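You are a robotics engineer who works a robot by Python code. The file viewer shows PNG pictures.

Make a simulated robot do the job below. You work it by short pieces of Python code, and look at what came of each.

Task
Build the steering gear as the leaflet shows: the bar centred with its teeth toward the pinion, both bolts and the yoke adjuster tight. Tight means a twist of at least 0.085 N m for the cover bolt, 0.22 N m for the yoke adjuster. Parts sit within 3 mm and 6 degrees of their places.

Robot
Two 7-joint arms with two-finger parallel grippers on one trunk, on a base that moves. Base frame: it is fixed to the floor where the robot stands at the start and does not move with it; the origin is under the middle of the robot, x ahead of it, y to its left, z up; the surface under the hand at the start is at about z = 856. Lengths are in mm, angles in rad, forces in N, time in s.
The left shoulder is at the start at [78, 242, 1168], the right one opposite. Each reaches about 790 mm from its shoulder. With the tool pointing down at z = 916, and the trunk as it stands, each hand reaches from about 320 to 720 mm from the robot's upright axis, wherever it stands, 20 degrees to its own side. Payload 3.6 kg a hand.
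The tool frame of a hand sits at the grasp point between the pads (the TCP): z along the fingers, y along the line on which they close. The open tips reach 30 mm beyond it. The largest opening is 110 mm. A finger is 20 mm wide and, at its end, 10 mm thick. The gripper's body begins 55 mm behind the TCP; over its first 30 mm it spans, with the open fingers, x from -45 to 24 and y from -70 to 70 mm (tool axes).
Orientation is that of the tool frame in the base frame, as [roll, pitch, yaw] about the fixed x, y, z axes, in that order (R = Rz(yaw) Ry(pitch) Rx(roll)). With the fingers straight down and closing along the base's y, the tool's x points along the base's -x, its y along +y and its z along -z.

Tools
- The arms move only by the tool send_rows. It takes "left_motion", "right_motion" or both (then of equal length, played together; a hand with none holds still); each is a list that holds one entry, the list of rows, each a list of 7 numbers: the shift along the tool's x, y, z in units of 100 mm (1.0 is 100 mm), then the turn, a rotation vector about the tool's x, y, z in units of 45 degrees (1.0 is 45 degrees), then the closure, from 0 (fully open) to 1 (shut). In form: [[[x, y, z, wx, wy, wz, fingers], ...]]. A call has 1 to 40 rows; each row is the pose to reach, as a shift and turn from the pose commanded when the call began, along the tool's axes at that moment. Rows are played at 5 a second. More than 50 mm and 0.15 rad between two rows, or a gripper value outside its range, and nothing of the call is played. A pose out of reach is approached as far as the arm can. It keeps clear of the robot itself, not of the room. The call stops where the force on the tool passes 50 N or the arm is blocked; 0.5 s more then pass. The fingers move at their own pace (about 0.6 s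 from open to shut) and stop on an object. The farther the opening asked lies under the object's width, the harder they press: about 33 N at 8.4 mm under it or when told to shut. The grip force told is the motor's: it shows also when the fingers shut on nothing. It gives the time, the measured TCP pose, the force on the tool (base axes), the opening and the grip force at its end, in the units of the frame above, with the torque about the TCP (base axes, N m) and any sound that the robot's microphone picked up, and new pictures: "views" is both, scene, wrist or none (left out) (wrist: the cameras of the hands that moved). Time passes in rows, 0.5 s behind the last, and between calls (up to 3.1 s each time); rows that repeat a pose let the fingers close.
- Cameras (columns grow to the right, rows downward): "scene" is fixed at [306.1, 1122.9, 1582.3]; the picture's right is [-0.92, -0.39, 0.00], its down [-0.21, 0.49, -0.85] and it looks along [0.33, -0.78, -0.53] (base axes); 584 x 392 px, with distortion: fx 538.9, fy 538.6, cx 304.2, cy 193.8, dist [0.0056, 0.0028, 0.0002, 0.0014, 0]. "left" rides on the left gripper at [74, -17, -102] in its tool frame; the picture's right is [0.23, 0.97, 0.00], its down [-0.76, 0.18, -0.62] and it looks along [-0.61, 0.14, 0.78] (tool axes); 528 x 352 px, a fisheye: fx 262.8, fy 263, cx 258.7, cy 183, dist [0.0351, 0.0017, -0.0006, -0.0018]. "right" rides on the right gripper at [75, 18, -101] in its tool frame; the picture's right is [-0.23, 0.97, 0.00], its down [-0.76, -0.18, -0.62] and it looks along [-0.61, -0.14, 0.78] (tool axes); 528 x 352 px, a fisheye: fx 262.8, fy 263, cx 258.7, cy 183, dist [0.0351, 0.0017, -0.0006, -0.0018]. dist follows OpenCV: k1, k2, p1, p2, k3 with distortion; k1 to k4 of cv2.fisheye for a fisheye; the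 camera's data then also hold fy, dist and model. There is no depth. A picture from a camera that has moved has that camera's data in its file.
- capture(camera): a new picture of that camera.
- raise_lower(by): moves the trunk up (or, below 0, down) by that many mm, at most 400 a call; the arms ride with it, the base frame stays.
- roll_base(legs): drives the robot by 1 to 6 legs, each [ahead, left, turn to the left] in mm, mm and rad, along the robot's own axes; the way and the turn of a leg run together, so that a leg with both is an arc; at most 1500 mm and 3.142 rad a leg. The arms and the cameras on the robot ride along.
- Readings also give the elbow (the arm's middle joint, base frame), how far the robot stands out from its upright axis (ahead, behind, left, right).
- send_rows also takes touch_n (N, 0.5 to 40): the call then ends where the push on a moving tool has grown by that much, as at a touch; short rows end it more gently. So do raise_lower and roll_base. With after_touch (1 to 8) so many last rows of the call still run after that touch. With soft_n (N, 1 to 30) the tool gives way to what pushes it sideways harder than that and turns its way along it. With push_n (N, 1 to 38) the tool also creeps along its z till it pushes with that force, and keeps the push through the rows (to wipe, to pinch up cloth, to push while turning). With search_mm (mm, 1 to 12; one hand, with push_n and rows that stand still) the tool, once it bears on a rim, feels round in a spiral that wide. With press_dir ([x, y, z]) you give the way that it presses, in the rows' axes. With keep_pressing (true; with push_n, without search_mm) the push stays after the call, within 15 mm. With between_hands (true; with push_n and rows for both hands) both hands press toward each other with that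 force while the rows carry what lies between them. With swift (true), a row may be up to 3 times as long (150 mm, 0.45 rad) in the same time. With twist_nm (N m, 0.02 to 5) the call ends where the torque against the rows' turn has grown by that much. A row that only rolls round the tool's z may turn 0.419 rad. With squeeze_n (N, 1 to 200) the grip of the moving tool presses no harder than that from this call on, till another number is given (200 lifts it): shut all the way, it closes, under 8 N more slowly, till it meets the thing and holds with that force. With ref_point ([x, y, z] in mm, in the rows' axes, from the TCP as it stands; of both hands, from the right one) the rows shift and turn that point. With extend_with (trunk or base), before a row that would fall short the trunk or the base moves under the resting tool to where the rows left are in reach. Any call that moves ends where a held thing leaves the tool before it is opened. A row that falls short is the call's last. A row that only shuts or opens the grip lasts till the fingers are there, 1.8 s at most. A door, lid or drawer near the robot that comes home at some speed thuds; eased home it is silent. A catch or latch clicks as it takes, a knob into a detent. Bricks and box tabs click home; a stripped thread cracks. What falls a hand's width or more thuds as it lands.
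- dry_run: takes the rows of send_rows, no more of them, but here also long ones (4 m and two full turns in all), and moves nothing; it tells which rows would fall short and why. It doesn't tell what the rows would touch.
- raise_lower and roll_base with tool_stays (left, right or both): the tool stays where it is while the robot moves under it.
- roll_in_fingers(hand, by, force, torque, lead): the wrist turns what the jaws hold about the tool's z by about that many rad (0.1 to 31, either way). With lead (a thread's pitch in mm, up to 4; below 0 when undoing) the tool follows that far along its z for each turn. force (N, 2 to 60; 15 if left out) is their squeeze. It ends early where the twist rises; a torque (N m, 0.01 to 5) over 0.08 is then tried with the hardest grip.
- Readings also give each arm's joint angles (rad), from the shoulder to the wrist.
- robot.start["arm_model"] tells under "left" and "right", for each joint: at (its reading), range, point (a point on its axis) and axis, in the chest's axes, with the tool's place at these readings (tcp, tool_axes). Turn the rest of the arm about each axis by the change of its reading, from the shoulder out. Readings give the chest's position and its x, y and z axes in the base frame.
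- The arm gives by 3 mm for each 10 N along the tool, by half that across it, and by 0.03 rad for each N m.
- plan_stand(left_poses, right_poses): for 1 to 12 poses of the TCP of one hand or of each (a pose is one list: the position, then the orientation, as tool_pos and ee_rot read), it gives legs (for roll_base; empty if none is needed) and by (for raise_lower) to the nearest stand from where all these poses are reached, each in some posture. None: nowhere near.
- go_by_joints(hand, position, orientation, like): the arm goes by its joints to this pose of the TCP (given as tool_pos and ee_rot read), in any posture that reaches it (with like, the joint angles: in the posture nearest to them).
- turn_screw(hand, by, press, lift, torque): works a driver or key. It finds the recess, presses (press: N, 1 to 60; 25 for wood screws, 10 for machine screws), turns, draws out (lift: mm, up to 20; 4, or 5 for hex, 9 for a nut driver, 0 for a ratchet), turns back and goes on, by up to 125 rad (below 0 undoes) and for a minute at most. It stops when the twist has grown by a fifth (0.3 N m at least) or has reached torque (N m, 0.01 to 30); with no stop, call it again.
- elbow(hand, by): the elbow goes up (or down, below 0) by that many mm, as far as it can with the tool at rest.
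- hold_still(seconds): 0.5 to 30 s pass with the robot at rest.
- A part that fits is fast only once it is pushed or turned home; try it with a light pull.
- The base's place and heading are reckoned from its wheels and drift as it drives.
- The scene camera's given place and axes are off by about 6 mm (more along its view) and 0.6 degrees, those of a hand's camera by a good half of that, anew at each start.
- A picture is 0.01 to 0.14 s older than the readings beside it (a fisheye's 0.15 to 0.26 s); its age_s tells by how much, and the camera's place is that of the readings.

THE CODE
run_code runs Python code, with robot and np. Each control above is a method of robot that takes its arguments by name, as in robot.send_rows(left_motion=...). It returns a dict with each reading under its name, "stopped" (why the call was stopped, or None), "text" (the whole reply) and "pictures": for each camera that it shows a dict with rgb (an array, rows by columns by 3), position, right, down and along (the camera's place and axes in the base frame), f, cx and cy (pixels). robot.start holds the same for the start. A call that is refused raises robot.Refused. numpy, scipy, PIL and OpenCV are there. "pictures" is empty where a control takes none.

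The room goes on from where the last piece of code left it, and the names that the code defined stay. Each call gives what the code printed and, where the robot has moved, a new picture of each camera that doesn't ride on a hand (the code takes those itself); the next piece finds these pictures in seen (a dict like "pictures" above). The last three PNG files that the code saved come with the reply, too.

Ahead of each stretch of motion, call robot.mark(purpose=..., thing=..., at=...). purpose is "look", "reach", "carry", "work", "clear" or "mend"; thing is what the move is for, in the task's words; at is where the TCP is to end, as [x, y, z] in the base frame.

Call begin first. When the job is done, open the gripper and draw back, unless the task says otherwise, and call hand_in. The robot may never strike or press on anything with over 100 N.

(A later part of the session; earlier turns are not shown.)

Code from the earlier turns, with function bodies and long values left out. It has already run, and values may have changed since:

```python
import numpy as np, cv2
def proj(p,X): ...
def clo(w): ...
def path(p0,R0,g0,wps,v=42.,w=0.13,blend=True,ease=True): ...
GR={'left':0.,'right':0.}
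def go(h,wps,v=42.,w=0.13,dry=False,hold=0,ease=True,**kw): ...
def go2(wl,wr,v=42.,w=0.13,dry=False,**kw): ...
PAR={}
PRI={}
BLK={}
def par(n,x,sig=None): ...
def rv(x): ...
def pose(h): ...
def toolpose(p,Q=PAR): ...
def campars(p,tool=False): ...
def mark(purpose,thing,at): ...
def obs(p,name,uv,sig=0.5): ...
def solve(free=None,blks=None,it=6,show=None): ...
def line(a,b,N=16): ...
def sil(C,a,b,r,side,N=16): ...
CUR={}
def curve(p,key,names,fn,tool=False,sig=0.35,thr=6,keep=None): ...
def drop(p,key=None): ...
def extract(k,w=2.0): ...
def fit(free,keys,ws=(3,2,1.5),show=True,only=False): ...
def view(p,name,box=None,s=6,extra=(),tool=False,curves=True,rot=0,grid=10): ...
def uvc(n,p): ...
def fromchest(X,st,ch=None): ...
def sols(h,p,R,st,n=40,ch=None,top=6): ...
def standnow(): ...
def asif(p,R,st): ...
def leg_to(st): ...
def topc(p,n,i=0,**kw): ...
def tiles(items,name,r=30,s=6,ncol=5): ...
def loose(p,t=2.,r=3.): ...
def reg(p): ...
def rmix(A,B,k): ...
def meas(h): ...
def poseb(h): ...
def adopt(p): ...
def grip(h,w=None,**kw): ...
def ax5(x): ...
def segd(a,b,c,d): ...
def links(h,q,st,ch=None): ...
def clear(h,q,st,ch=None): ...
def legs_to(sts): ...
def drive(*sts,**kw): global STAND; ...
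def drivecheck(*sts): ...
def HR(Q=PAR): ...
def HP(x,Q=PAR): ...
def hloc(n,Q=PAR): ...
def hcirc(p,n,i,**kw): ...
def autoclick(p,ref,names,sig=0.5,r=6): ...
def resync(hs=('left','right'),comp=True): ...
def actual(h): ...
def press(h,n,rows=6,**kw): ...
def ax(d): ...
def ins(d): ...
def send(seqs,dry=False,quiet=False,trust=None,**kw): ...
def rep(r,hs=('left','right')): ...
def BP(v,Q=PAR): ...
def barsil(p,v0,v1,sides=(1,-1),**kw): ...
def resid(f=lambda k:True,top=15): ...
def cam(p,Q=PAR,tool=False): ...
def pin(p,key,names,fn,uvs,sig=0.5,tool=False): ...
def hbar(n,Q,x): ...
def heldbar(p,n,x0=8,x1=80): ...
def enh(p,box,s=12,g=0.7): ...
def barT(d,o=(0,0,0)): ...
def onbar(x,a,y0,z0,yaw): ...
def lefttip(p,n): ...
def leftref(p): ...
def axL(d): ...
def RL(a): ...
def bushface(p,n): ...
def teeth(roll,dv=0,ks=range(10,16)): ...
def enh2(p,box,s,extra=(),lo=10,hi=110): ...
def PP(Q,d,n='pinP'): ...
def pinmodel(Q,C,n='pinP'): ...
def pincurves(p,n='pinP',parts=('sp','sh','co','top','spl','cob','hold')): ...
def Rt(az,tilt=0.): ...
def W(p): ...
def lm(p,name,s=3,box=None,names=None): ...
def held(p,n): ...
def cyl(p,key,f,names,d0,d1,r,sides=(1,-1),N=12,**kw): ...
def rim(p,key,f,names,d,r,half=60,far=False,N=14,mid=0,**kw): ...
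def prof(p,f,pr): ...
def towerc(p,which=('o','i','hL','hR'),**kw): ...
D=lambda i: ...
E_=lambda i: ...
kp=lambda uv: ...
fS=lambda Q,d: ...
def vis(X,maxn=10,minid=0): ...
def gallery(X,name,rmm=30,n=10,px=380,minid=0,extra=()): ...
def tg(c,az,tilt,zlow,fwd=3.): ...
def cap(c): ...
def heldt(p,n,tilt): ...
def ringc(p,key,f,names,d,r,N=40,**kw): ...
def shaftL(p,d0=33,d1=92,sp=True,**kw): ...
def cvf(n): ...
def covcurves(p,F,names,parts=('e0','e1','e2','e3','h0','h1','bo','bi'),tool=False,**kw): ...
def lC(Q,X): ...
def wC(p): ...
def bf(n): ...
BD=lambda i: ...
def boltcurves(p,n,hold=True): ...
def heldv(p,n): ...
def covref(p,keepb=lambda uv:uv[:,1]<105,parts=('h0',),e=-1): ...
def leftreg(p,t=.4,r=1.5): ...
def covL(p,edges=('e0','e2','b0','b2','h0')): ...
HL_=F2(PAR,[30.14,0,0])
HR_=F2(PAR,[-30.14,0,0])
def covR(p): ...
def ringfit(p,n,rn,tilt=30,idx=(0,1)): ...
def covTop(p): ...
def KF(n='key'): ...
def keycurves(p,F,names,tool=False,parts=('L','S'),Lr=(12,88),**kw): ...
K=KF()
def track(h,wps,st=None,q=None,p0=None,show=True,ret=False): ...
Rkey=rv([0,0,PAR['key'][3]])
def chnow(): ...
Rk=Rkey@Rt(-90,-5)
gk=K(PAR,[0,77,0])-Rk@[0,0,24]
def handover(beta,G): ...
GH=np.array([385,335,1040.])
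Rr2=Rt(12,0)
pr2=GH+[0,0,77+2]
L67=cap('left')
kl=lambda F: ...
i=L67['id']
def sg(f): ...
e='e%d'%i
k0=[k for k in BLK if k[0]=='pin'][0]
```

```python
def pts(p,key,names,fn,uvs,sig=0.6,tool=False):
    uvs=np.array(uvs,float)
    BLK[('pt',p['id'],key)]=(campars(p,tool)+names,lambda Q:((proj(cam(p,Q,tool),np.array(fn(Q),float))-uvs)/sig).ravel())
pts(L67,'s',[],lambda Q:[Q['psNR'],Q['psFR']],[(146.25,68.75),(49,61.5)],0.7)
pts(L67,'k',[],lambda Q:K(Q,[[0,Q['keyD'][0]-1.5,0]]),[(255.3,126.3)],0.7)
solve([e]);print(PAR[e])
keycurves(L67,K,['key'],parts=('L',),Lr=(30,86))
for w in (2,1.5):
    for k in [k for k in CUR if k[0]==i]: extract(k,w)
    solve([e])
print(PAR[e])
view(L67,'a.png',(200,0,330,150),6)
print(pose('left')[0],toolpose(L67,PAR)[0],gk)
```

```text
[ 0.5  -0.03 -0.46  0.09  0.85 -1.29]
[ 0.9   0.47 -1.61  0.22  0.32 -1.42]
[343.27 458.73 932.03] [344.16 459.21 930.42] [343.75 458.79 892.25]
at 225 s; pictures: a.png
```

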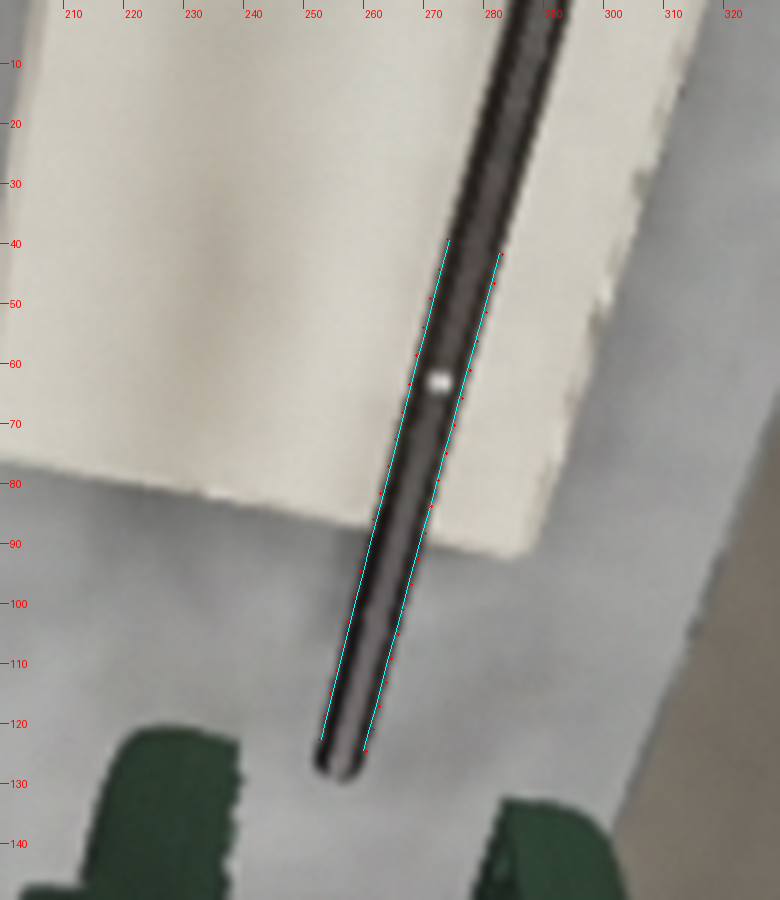

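```python
adopt(L67)
mark('reach','hex key',gk)
r=go('left',[(gk,Rk,clo(22))],v=20,hold=1,touch_n=8)
r=grip('left',None,squeeze_n=200)
L68=cap('left');view(L68,'a.png',(150,0,380,200),4,curves=False)
```

```text
[left] read [342.06 457.76 892.61] est [343.58 458.69 892.28] miss [-1.71 -1.01  0.37] [-0.07 -0.16  0.03] F [-0.2   0.25 -0.5 ]
t 226.6 stopped: None
  left F [-0.2   0.25 -0.5 ] T [ 0.02 -0.03  0.02] w 21.7 gf 0.0 q [ 1.99 -0.28 -2.08  1.53  2.19 -1.29  3.01]
  [left] read [341.83 457.24 893.11] est [343.41 458.54 892.37] miss [-1.77 -1.42  0.83] [-0.05 -0.12  0.02] F [-0.1   0.08  0.03]
t 227.1 stopped: None
  left F [-0.24  1.19 -0.1 ] T [-0.04  0.    0.03] w 4.3 gf 33.5 q [ 1.99 -0.28 -2.08  1.53  2.19 -1.29  3.01]
at 227 s; pictures: scene, a.png
```

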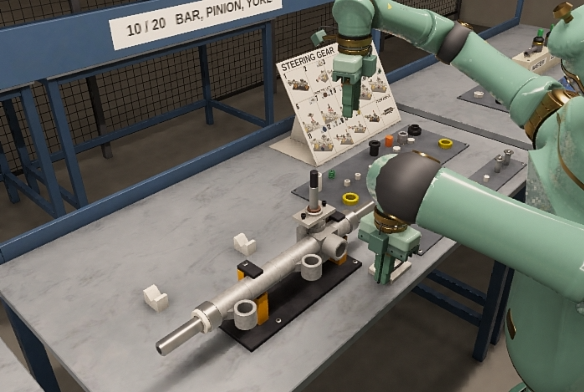

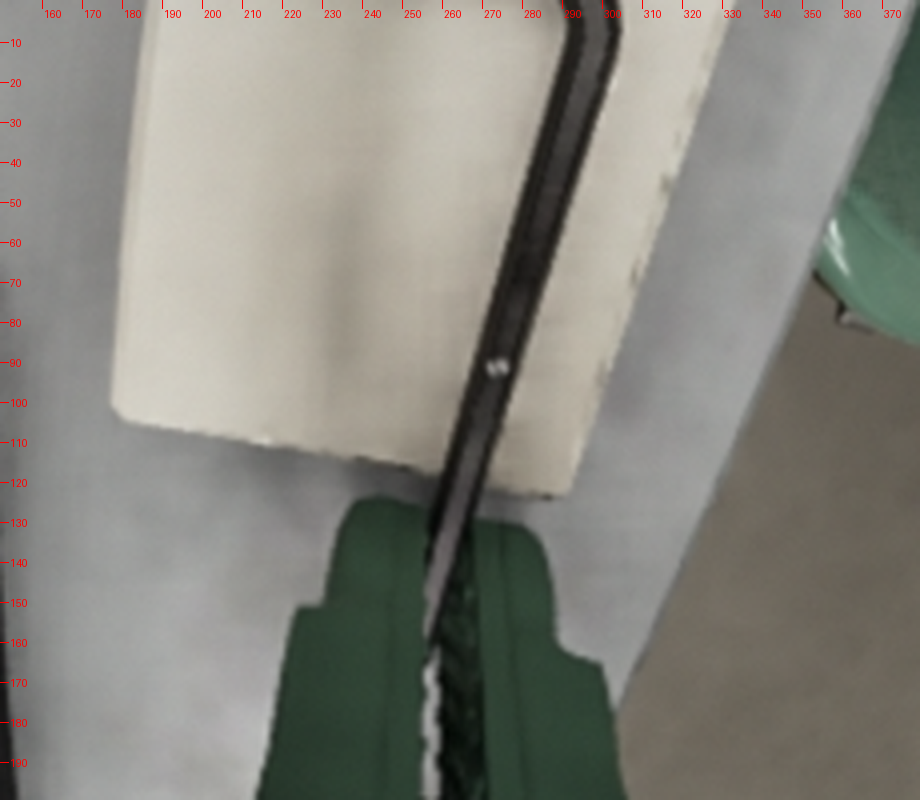

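```python
ph,Rh,A=handover(-78,GH);print(ph,Rh,GH)
p0,R0=pose('left')
wl=[(p0+[0,0,50],R0,1.),(ph,Rh,1.)]
print(track('left',wl))
r=go('left',wl,dry=True)
print(pose('right'),Rr2,pr2)
```

```text
[ 380.03  358.39 1042.09] [[ 0.02 -0.98  0.21]
 [-0.09 -0.21 -0.97]
 [ 1.    0.   -0.09]] [ 385.  335. 1040.]
[343. 459. 942.] margin (0.05, 7, 0.0) q [ 2.19 -0.3  -2.1   1.55  2.4  -1.23  2.9 ] elbow [ 179.  628. 1281.] (18, 'palm', 'tube')
[ 380.  358. 1042.] margin (0.14, 2, 0.0) q [ 1.13  0.06 -1.22  1.59  2.28 -0.84  2.32] elbow [114. 714. 999.] (36, 'palm', 'clampR')
[ 1.13  0.06 -1.22  1.59  2.28 -0.84  2.32]
every row is in reach
(array([ 539.53,  335.03, 1159.58]), array([[ 0.94,  0.34, -0.  ],
       [ 0.34, -0.94,  0.  ],
       [-0.  , -0.  , -1.  ]])) [[ 0.98  0.21  0.  ]
 [ 0.21 -0.98  0.  ]
 [ 0.    0.   -1.  ]] [ 385.  335. 1119.]
at 227 s; pictures: scene
```

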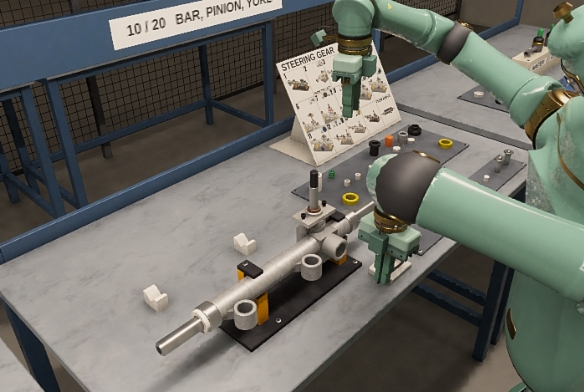

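```python
mark('carry','hex key',ph)
pr0,Rr0=pose('right')
wr=[(pr0+[-25,0,4],Rr0,clo(24)),(pr2+[0,0,46],Rr2,clo(24))]
print(track('right',wr))
r=go2(wl,wr)
r=send({'left':[(ph,Rh,1.)],'right':[(pr2+[0,0,46],Rr2,clo(24))]}) if False else None
L69=cap('left');R67=cap('right')
view(L69,'a.png',None,2,curves=False);view(R67,'b.png',None,2,curves=False)
```

```text
[ 515.  335. 1164.] margin (0.37, 6, 0.0) q [ 2.14  1.   -1.49  1.78 -2.24  2.5   0.13] elbow [ 457.   73. 1245.] (167, 'palm', 'pinion')
[ 385.  335. 1165.] margin (0.32, 4, 0.0) q [ 2.31  1.01 -1.53  2.19 -1.82  2.27  0.84] elbow [ 444.   64. 1273.] (165, 'palm', 'pinion')
[ 2.31  1.01 -1.53  2.19 -1.82  2.27  0.84]
  [left] read [ 378.07  358.06 1044.21] est [ 379.44  358.29 1042.73] miss [-1.96 -0.29  2.11] [ 0.06 -0.14  0.26] F [-0.17 -0.39 -0.4 ]
  [right] read [ 384.11  335.48 1164.18] est [ 384.73  335.15 1164.75] miss [-0.88  0.5  -0.82] [-0.08 -0.04  0.42] F [-0.75  0.57 -0.2 ]
t 231.1 stopped: None
  left F [-0.17 -0.39 -0.4 ] T [ 0.02 -0.    0.  ] w 4.3 gf 33.3 q [ 1.22  0.09 -1.32  1.62  2.38 -0.73  2.23]
  right F [-0.75  0.57 -0.2 ] T [-0.01  0.01 -0.01] w 23.9 gf 0.0 q [ 2.02  0.96 -1.19  2.19 -2.07  2.55  0.74]
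at 231 s; pictures: scene, a.png, b.png
```

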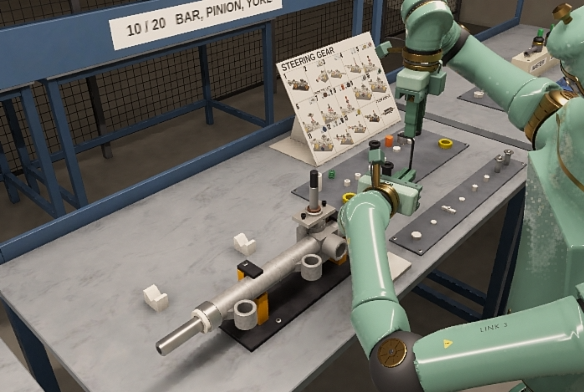

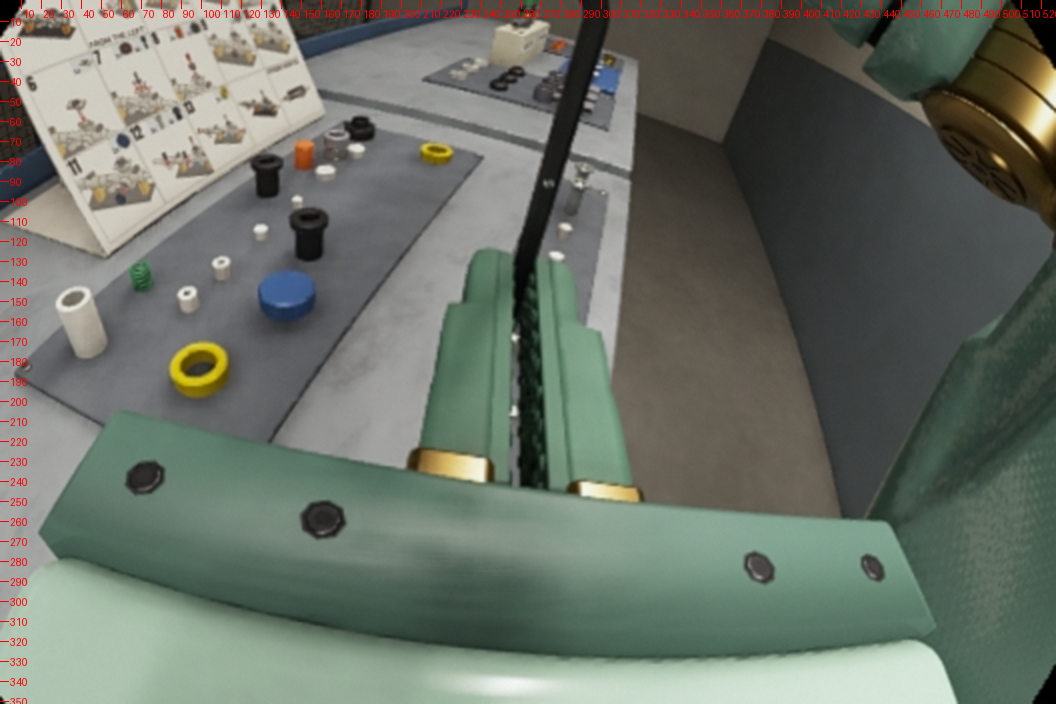

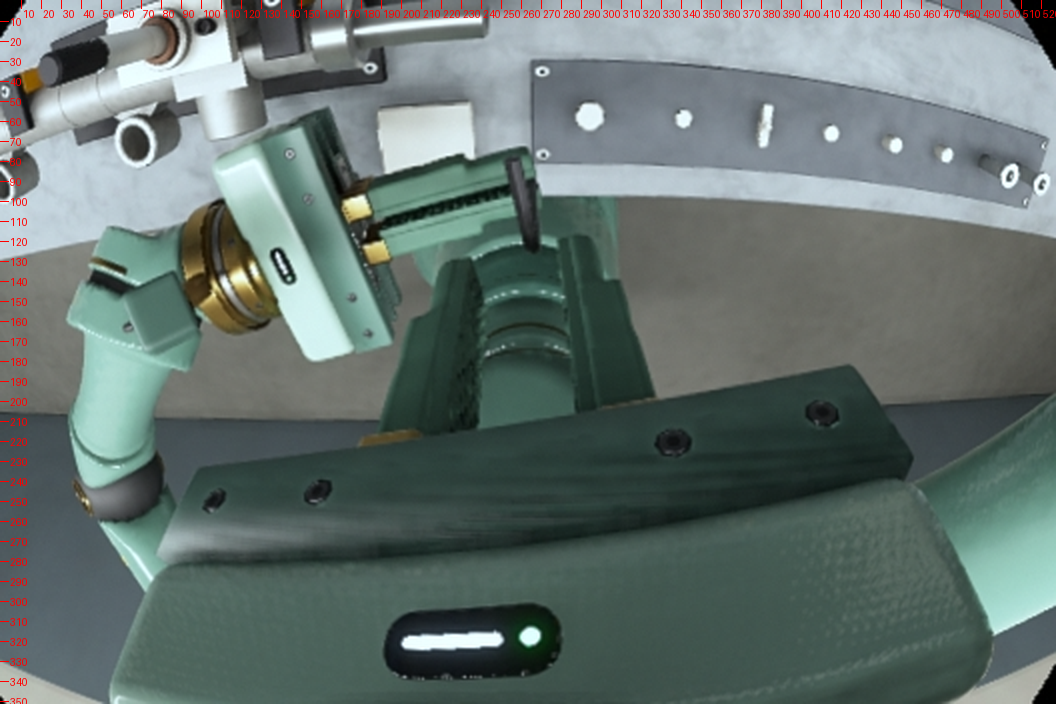

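```python
pl,Rl=toolpose(L69,PAR);pr,Rr=toolpose(R67,PAR)
RkL=Rk.T@Rkey; ckL=Rk.T@(PAR['key'][:3]-gk)
print('key in left tool',ckL,RkL)
par('kL',[*ckL,0,0,0],[3,.5,3,20,30,10])
KL=lambda Q,X:Q['kL'][:3]+np.array(X,float)@(rv(Q['kL'][3:]*1e-3)@RkL).T if False else None
import inspect
print(rv([0,0,1.]),Rkey)
cW=pl+Rl@ckL;RW_=Rl@RkL
print('key corner W',cW,RW_)
cR=Rr.T@(cW-pr);RR_=Rr.T@RW_;print('in right tool',cR,RR_)
kk=lambda c,R:[c+line([0,0,0],[0,90.7,0],10)@R.T,c+line([0,0,0],[33.3,0,0],10)@R.T]
view(R67,'a.png',(220,60,310,150),10,extra=kk(cW,RW_),curves=False)
S24=seen['scene'];S24=cap('scene')
view(S24,'b.png',(380,100,440,200),9,extra=kk(cW,RW_),curves=False)
view(L69,'c.png',(220,0,340,170),5,extra=kk(cW,RW_),curves=False)
```

```text
key in left tool [76.71 -0.   17.29] [[ 0.   -1.   -0.09]
 [-1.   -0.    0.  ]
 [-0.    0.09 -1.  ]]
[[ 1. -0.  0.]
 [ 0.  1.  0.]
 [ 0.  0.  1.]] [[ 1.   -0.01  0.  ]
 [ 0.01  1.    0.  ]
 [ 0.    0.    1.  ]]
key corner W [ 384.37  334.87 1117.63] [[ 0.98  0.   -0.21]
 [ 0.21  0.    0.98]
 [ 0.   -1.    0.  ]]
in right tool [-0.43  0.15 47.13] [[ 1.  0.  0.]
 [ 0. -0. -1.]
 [-0.  1. -0.]]
at 231 s; pictures: a.png, b.png, c.png
```

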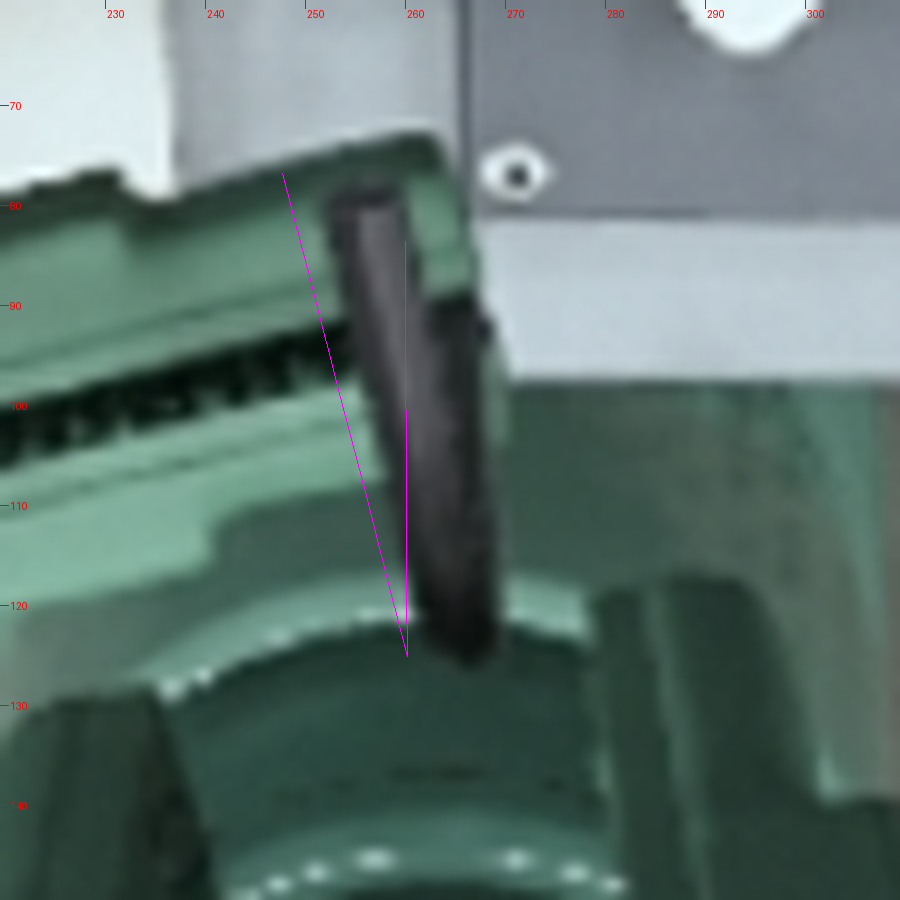

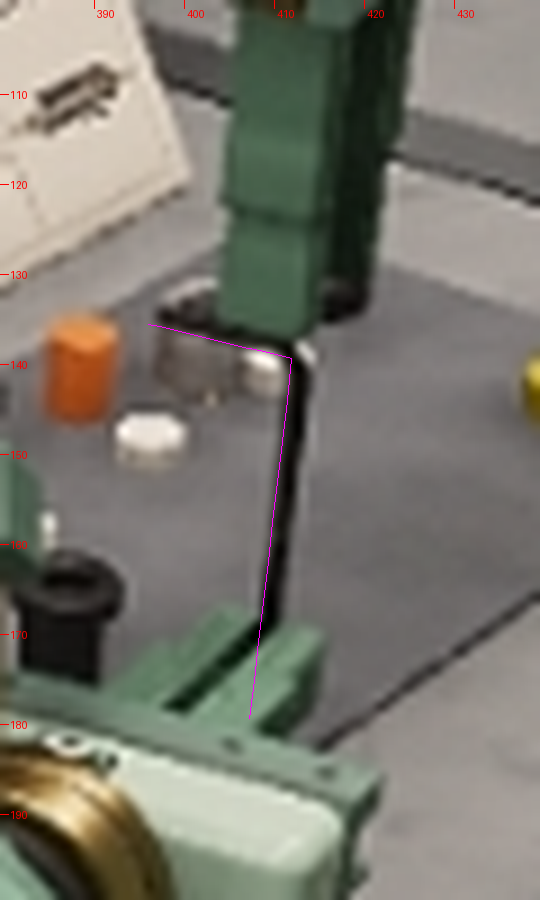

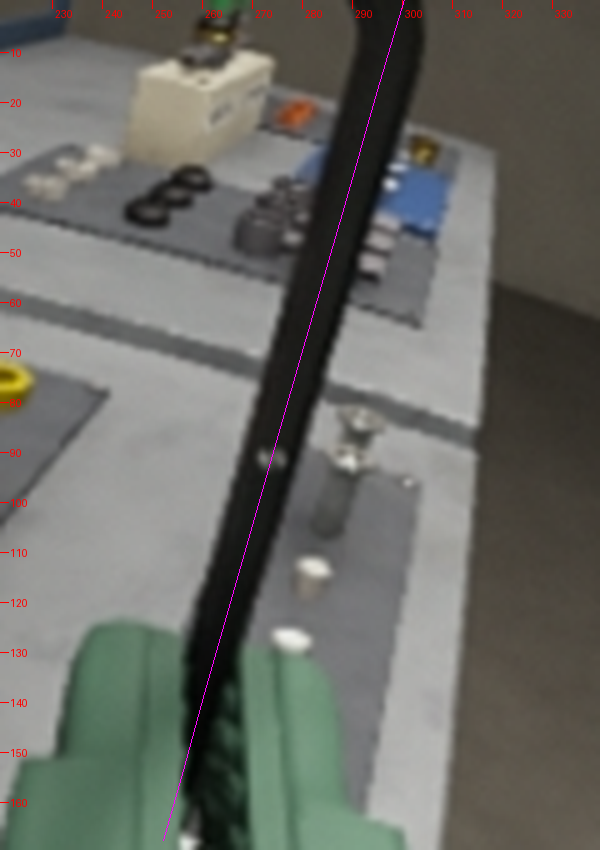

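```python
R68=cap('right');L70=cap('left')
def KT(n,R0):
    return lambda Q,X:Q[n][:3]+np.array(X,float)@(rv(Q[n][3:])@R0).T
RkR=np.array([[1,0,0],[0,0,-1],[0,1,0.]])
par('kR',[-0.4,4.,47.1,0,0,0],[4,4,3,15,15,30]);KR=KT('kR',RkR)
kk2=lambda F:[F(PAR,line([0,0,0],[0,90.7,0],10)),F(PAR,line([0,0,0],[33.3,0,0],10))]
view(R68,'a.png',(220,60,310,150),10,extra=kk2(KR),tool=True,curves=False)
# right fingers in scene picture
pr,Rr=toolpose(R68,PAR)
fing=[pr+np.array([[-10,s*12,-10],[-10,s*12,31],[10,s*12,31],[10,s*12,-10]])@Rr.T for s in(1,-1)]+[pr+np.array([[-10,s*22,-10],[-10,s*22,31],[10,s*22,31],[10,s*22,-10]])@Rr.T for s in(1,-1)]
view(S24,'b.png',(380,100,440,200),9,extra=fing,curves=False)
```

```text
at 231 s; pictures: a.png, b.png
```

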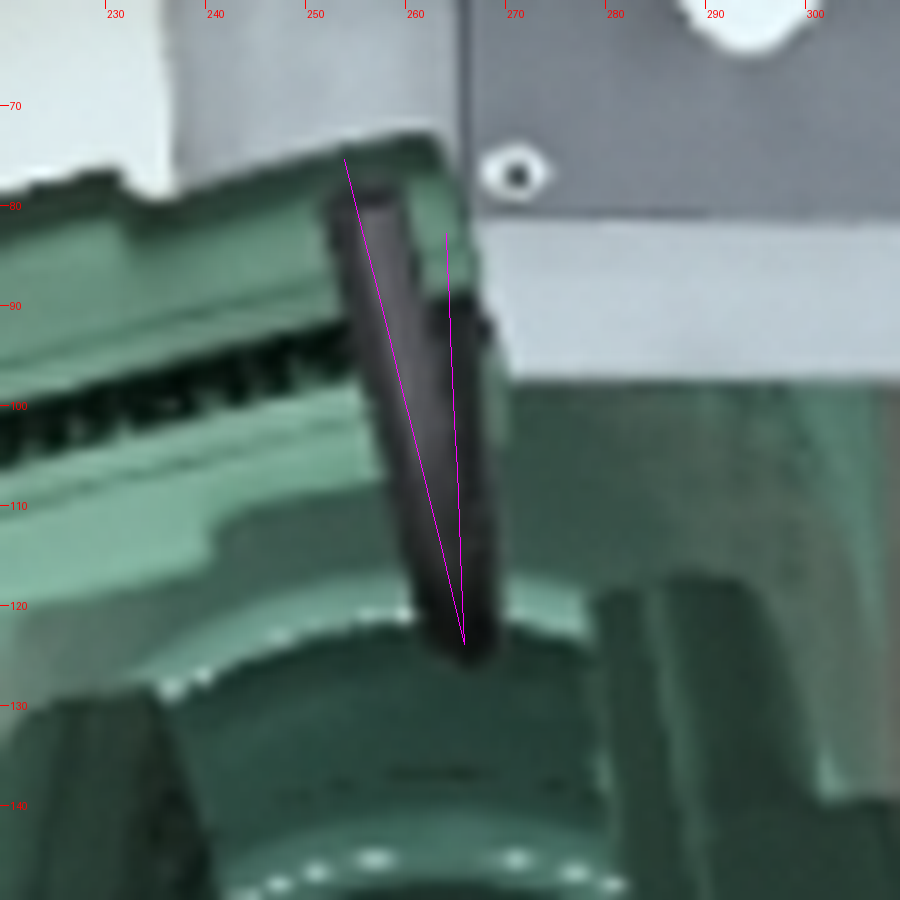

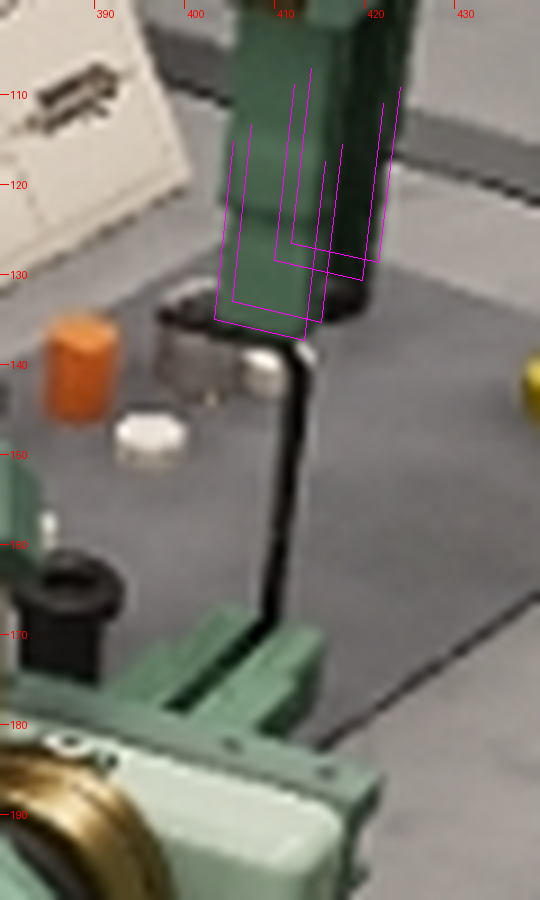

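```python
PAR['keyD'][1]=31.5
PRI['kR'][1][:]=[1,4,1.5,15,8,30]
keycurves(R68,KR,['kR'],tool=True,parts=('S',))
curve(R68,'key_Lr',['kR','keyD'],lambda Q,C:sil(C,KR(Q,[0,8,0]),KR(Q,[0,62,0]),Q['keyD'][2],1,14),tool=True)
view(R68,'a.png',(220,60,310,150),10,tool=True)
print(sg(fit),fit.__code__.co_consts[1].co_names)
```

```text
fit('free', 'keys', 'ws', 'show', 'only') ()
at 231 s; pictures: a.png
```

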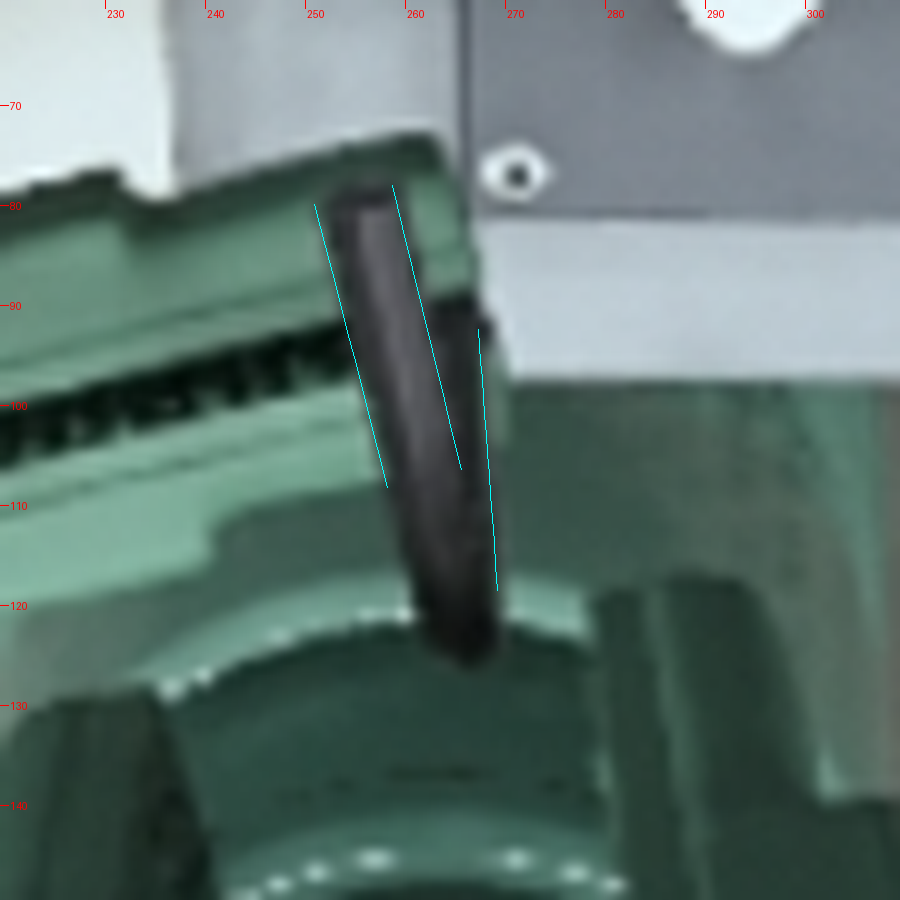

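```python
drop(R68)
pr,Rr=pose('right')
pr3=pr+Rr@[-0.5,4.1,45.1];Rr3=Rr@rv([0,0,20.])
mark('reach','hex key',pr3)
r=go('right',[(pr+Rr@[-0.5,4.1,18],Rr3,clo(20)),(pr3,Rr3,clo(16))],v=20,hold=1,touch_n=6)
R69=cap('right');L71=cap('left')
PAR['kR'][:]=[0,0,2,0,0,0]
view(R69,'a.png',(210,70,310,200),7,extra=kk2(KR),tool=True,curves=False)
pr,Rr=toolpose(R69,PAR)
fing=[pr+np.array([[-10,s*8,-10],[-10,s*8,31],[10,s*8,31],[10,s*8,-10]])@Rr.T for s in(-1,)]+[pr+np.array([[-10,s*18,-10],[-10,s*18,31],[10,s*18,31],[10,s*18,-10]])@Rr.T for s in(-1,)]
view(L71,'b.png',(220,0,340,140),7,extra=fing+[pr+line([0,0,2],[0,0,92],10)@Rr.T],curves=False)
```

```text
[right] read [ 385.06  330.96 1118.38] est [ 385.13  330.99 1119.53] miss [-0.07 -0.03 -1.28] [ 0.01  0.05 -0.18] F [-0.05  0.41 -0.4 ]
t 233.4 stopped: None
  right F [-0.05  0.41 -0.4 ] T [-0.05  0.02  0.  ] w 16.7 gf 0.1 q [ 1.88  1.01 -1.17  2.29 -2.09  2.44  0.85]
at 233 s; pictures: scene, a.png, b.png
```

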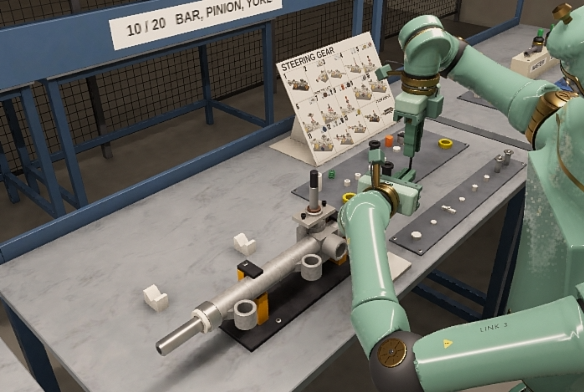

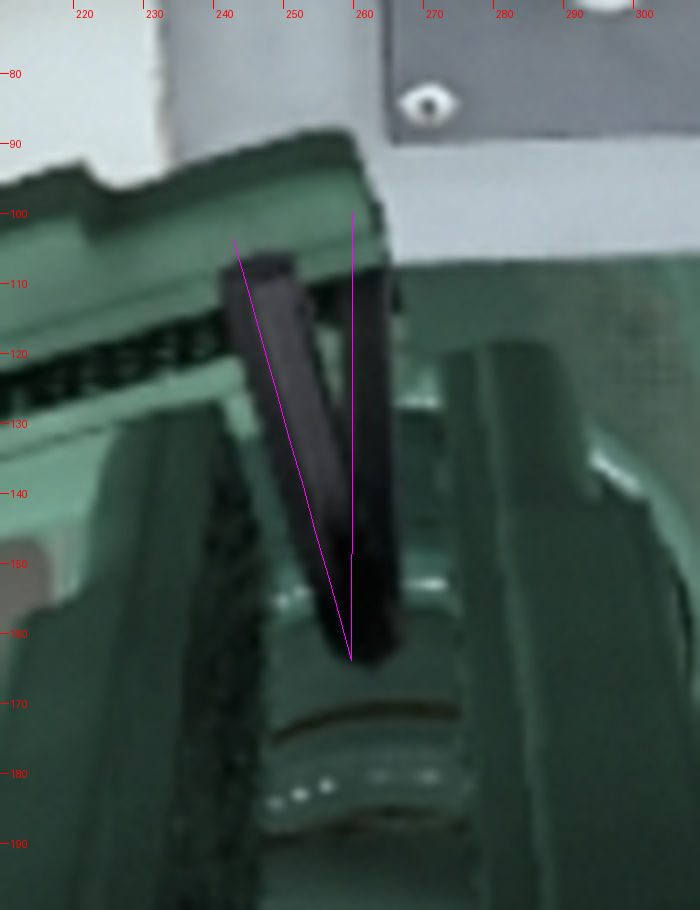

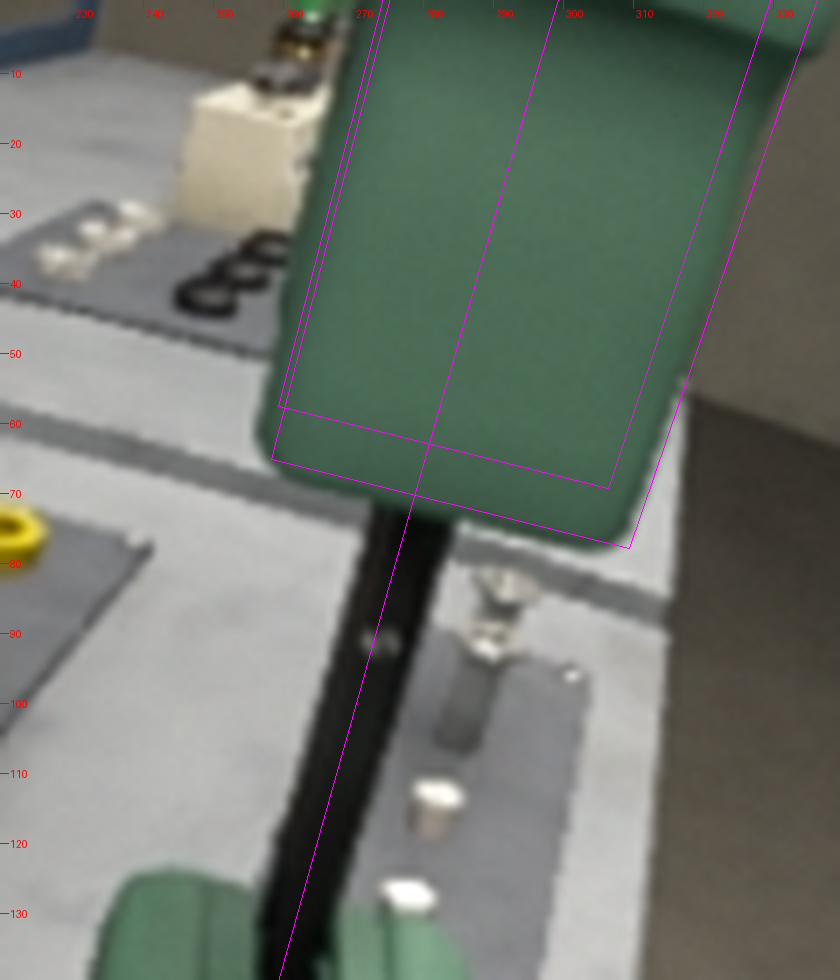

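```python
pr,Rr=pose('right')
pr4=pr+Rr@[-0.6,0.7,0];Rr4=Rr@rv([0,0,15.])
r=send({'right':[(pr4,Rr4,clo(12)),(pr4,Rr4,1.),(pr4,Rr4,1.)]},squeeze_n=200)
R70=cap('right');L72=cap('left')
view(R70,'a.png',(210,70,310,200),7,extra=kk2(KR),tool=True,curves=False)
view(L72,'b.png',(220,0,340,140),7,curves=False)
```

```text
[right] read [ 384.71  330.5  1118.88] est [ 384.67  330.22 1119.46] miss [ 0.04  0.31 -0.66] [-0.05  0.09  0.14] F [ 0.01  0.46 -0.07]
t 234.2 stopped: None
  right F [ 1.19  1.09 -0.9 ] T [-0.02 -0.02 -0.01] w 4.4 gf 33.0 q [ 1.88  1.01 -1.17  2.29 -2.09  2.45  0.86]
at 234 s; pictures: scene, a.png, b.png
```

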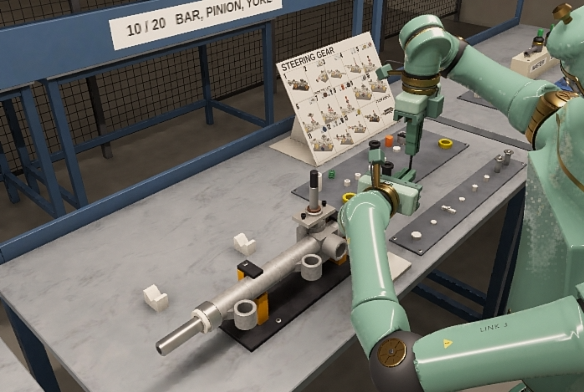

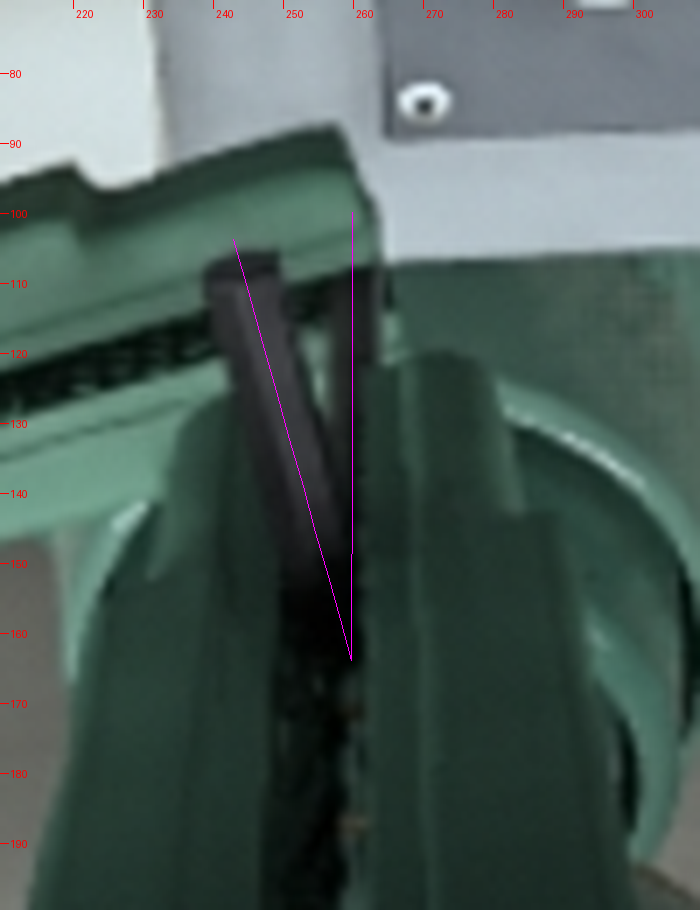

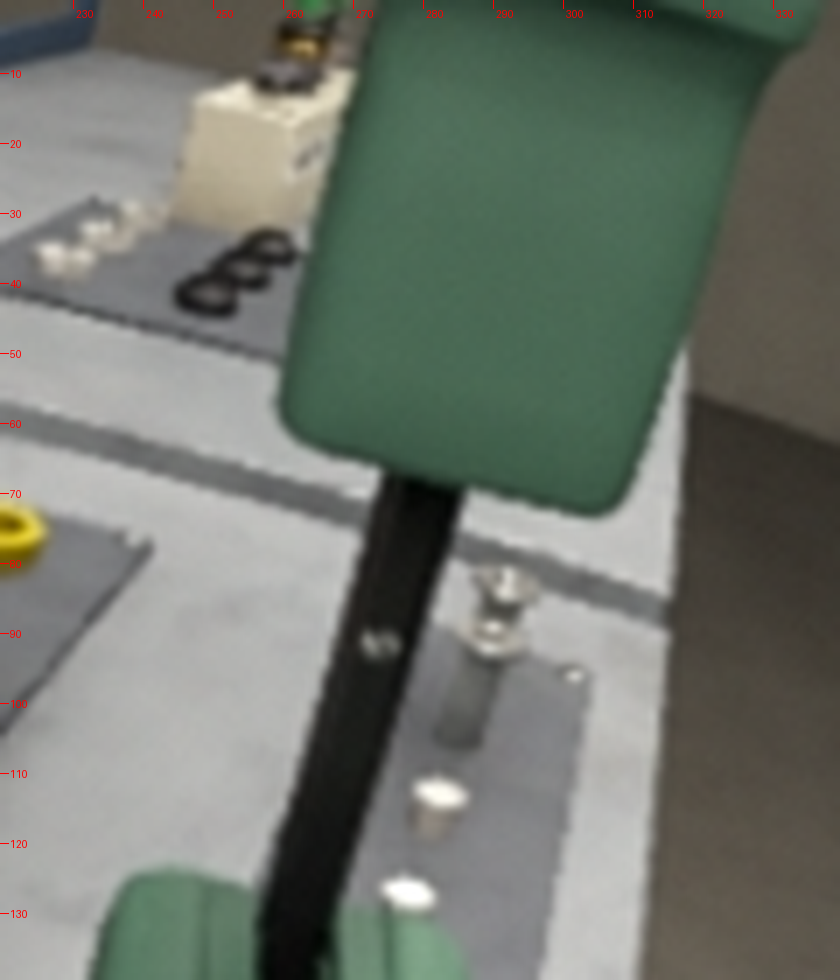

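```python
pl,Rl=pose('left');pr,Rr=pose('right')
pv=np.array([345,640,1060.]);Rv=Rt(-48,92)
hb=np.array([HR_[0],HR_[1],1013+92.7+10]);Rb=Rt(5,0)
wl=[(pl+Rl@[0,0,-70],Rl,clo(40)),(pv,Rv,clo(70))]
wr=[(pr+[0,0,4],Rr,1.),(hb+[-5,-30,12],Rb,1.),(hb,Rb,1.)]
print(track('left',wl));print(track('right',wr))
print(HR_,HL_)
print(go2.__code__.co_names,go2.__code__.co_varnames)
sl=path(pl,Rl,GR['left'],wl,42,.13);sr=path(pr,Rr,1.,wr,30,.13);print(len(sl),len(sr))
```

```text
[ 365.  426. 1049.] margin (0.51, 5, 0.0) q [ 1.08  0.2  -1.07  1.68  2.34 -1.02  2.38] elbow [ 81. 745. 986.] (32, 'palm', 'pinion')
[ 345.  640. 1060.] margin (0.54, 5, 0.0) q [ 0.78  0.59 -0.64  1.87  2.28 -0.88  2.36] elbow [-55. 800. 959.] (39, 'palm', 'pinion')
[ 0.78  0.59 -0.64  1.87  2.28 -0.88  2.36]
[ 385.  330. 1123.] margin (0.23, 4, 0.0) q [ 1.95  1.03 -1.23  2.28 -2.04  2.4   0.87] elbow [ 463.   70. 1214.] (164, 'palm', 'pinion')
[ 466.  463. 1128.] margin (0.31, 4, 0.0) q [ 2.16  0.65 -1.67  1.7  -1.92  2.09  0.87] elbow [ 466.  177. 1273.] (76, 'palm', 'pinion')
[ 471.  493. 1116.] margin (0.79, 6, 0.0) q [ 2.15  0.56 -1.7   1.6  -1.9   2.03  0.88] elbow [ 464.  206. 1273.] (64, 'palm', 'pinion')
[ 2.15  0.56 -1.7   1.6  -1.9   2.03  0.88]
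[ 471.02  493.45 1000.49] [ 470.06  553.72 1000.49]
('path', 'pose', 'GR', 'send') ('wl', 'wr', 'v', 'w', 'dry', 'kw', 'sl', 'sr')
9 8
at 234 s; pictures: none, as the robot has not moved
```

```python
mark('carry','hex key',hb)
sl=[(pl,Rl,clo(18)),(pl,Rl,clo(30))]+sl
sr=[(pr,Rr,1.)]*5+sr+[sr[-1]]
sl=sl+[sl[-1]]*(len(sr)-len(sl))
r=send({'left':sl,'right':sr})
R71=cap('right');L73=cap('left')
view(R71,'a.png',(180,40,340,180),6,extra=kk2(KR),tool=True,curves=False)
lm(L73,'b.png',2)
```

```text
[left] read [ 342.86  639.99 1060.32] est [ 344.36  640.   1060.1 ] miss [-2.14  0.02  0.32] [ 0.16 -0.02 -0.01] F [-0.76 -0.82  0.4 ]
  [right] read [ 469.43  493.99 1115.47] est [ 470.54  493.61 1115.63] miss [-1.59  0.57 -0.23] [-0.12 -0.31 -0.15] F [ 0.31  0.87 -0.1 ]
t 238.2 stopped: None
  left F [-0.76 -0.82  0.4 ] T [0. 0. 0.] w 69.9 gf 0.1 q [ 0.94  0.73 -0.89  1.88  2.5  -0.69  2.12]
  right F [ 0.31  0.87 -0.1 ] T [ 0.02 -0.    0.04] w 4.4 gf 32.6 q [ 1.92  0.55 -1.39  1.61 -2.27  2.34  0.75]
at 238 s; pictures: scene, a.png, b.png
```

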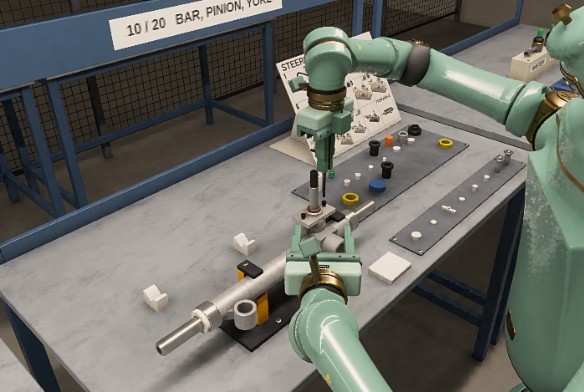

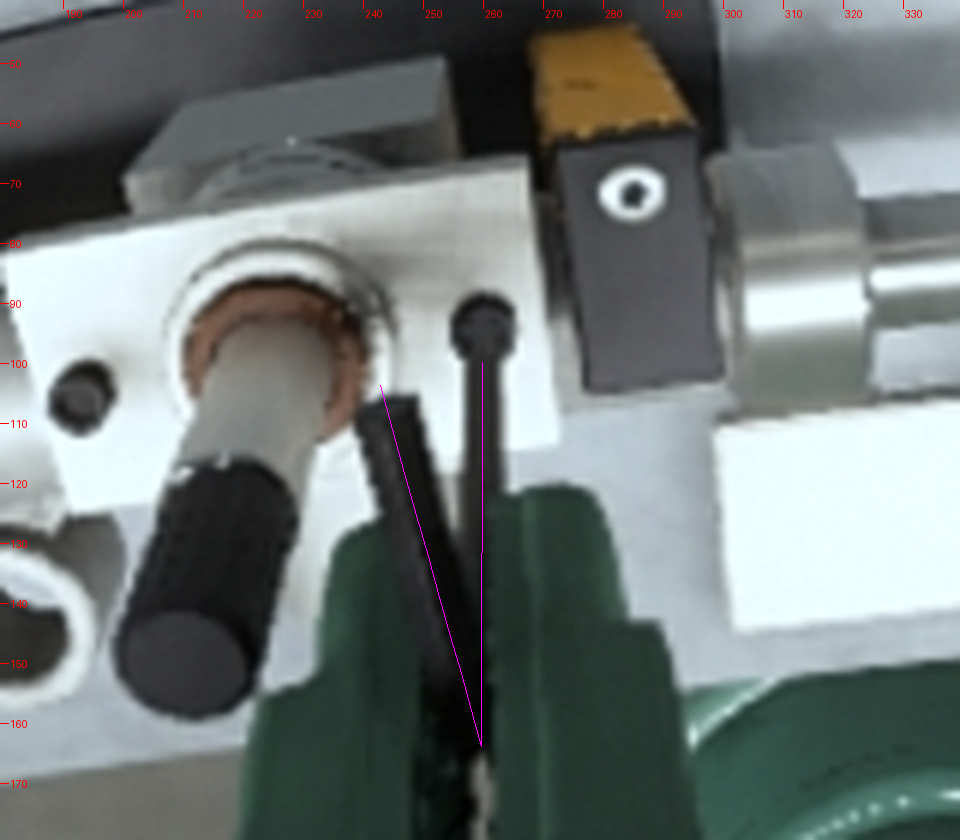

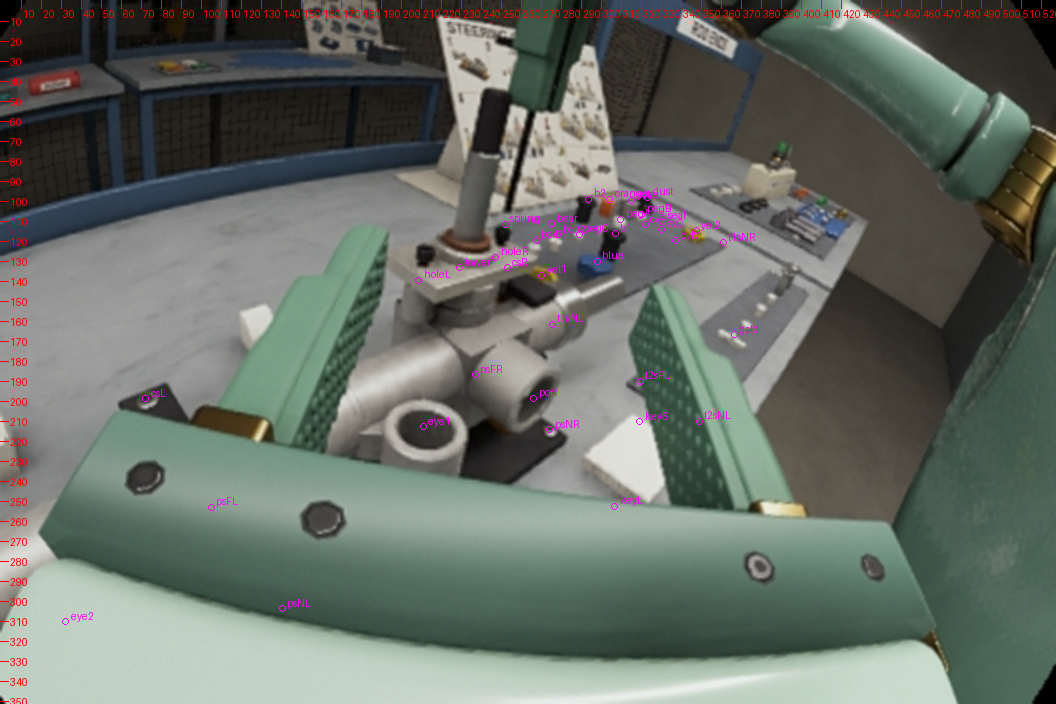

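```python
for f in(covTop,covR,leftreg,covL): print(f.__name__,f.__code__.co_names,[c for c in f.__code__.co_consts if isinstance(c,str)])
pr,Rr=toolpose(R71,PAR)
def circ3(c,r,N=40): a=np.linspace(0,2*np.pi,N);return np.array(c)+r*np.c_[np.cos(a),np.sin(a),0*a]
ex=[pr+line([0,0,2],[0,0,92.7],10)@Rr.T,circ3([HR_[0],HR_[1],1013],4.9),circ3([HL_[0],HL_[1],1013],4.9),circ3(PAR['pinS'][:3],7.5)]
view(L73,'a.png',(195,35,285,145),9,extra=ex,curves=False)
view(R71,'b.png',(180,60,280,165),9,extra=ex,curves=False)
```

```text
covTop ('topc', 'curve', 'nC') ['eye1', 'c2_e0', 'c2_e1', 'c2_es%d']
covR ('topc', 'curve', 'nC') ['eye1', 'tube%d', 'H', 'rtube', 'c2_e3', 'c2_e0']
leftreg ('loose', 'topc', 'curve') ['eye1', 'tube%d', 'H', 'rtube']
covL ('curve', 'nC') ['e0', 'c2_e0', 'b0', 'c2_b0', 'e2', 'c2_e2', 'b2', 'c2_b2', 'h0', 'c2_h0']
at 238 s; pictures: a.png, b.png
```

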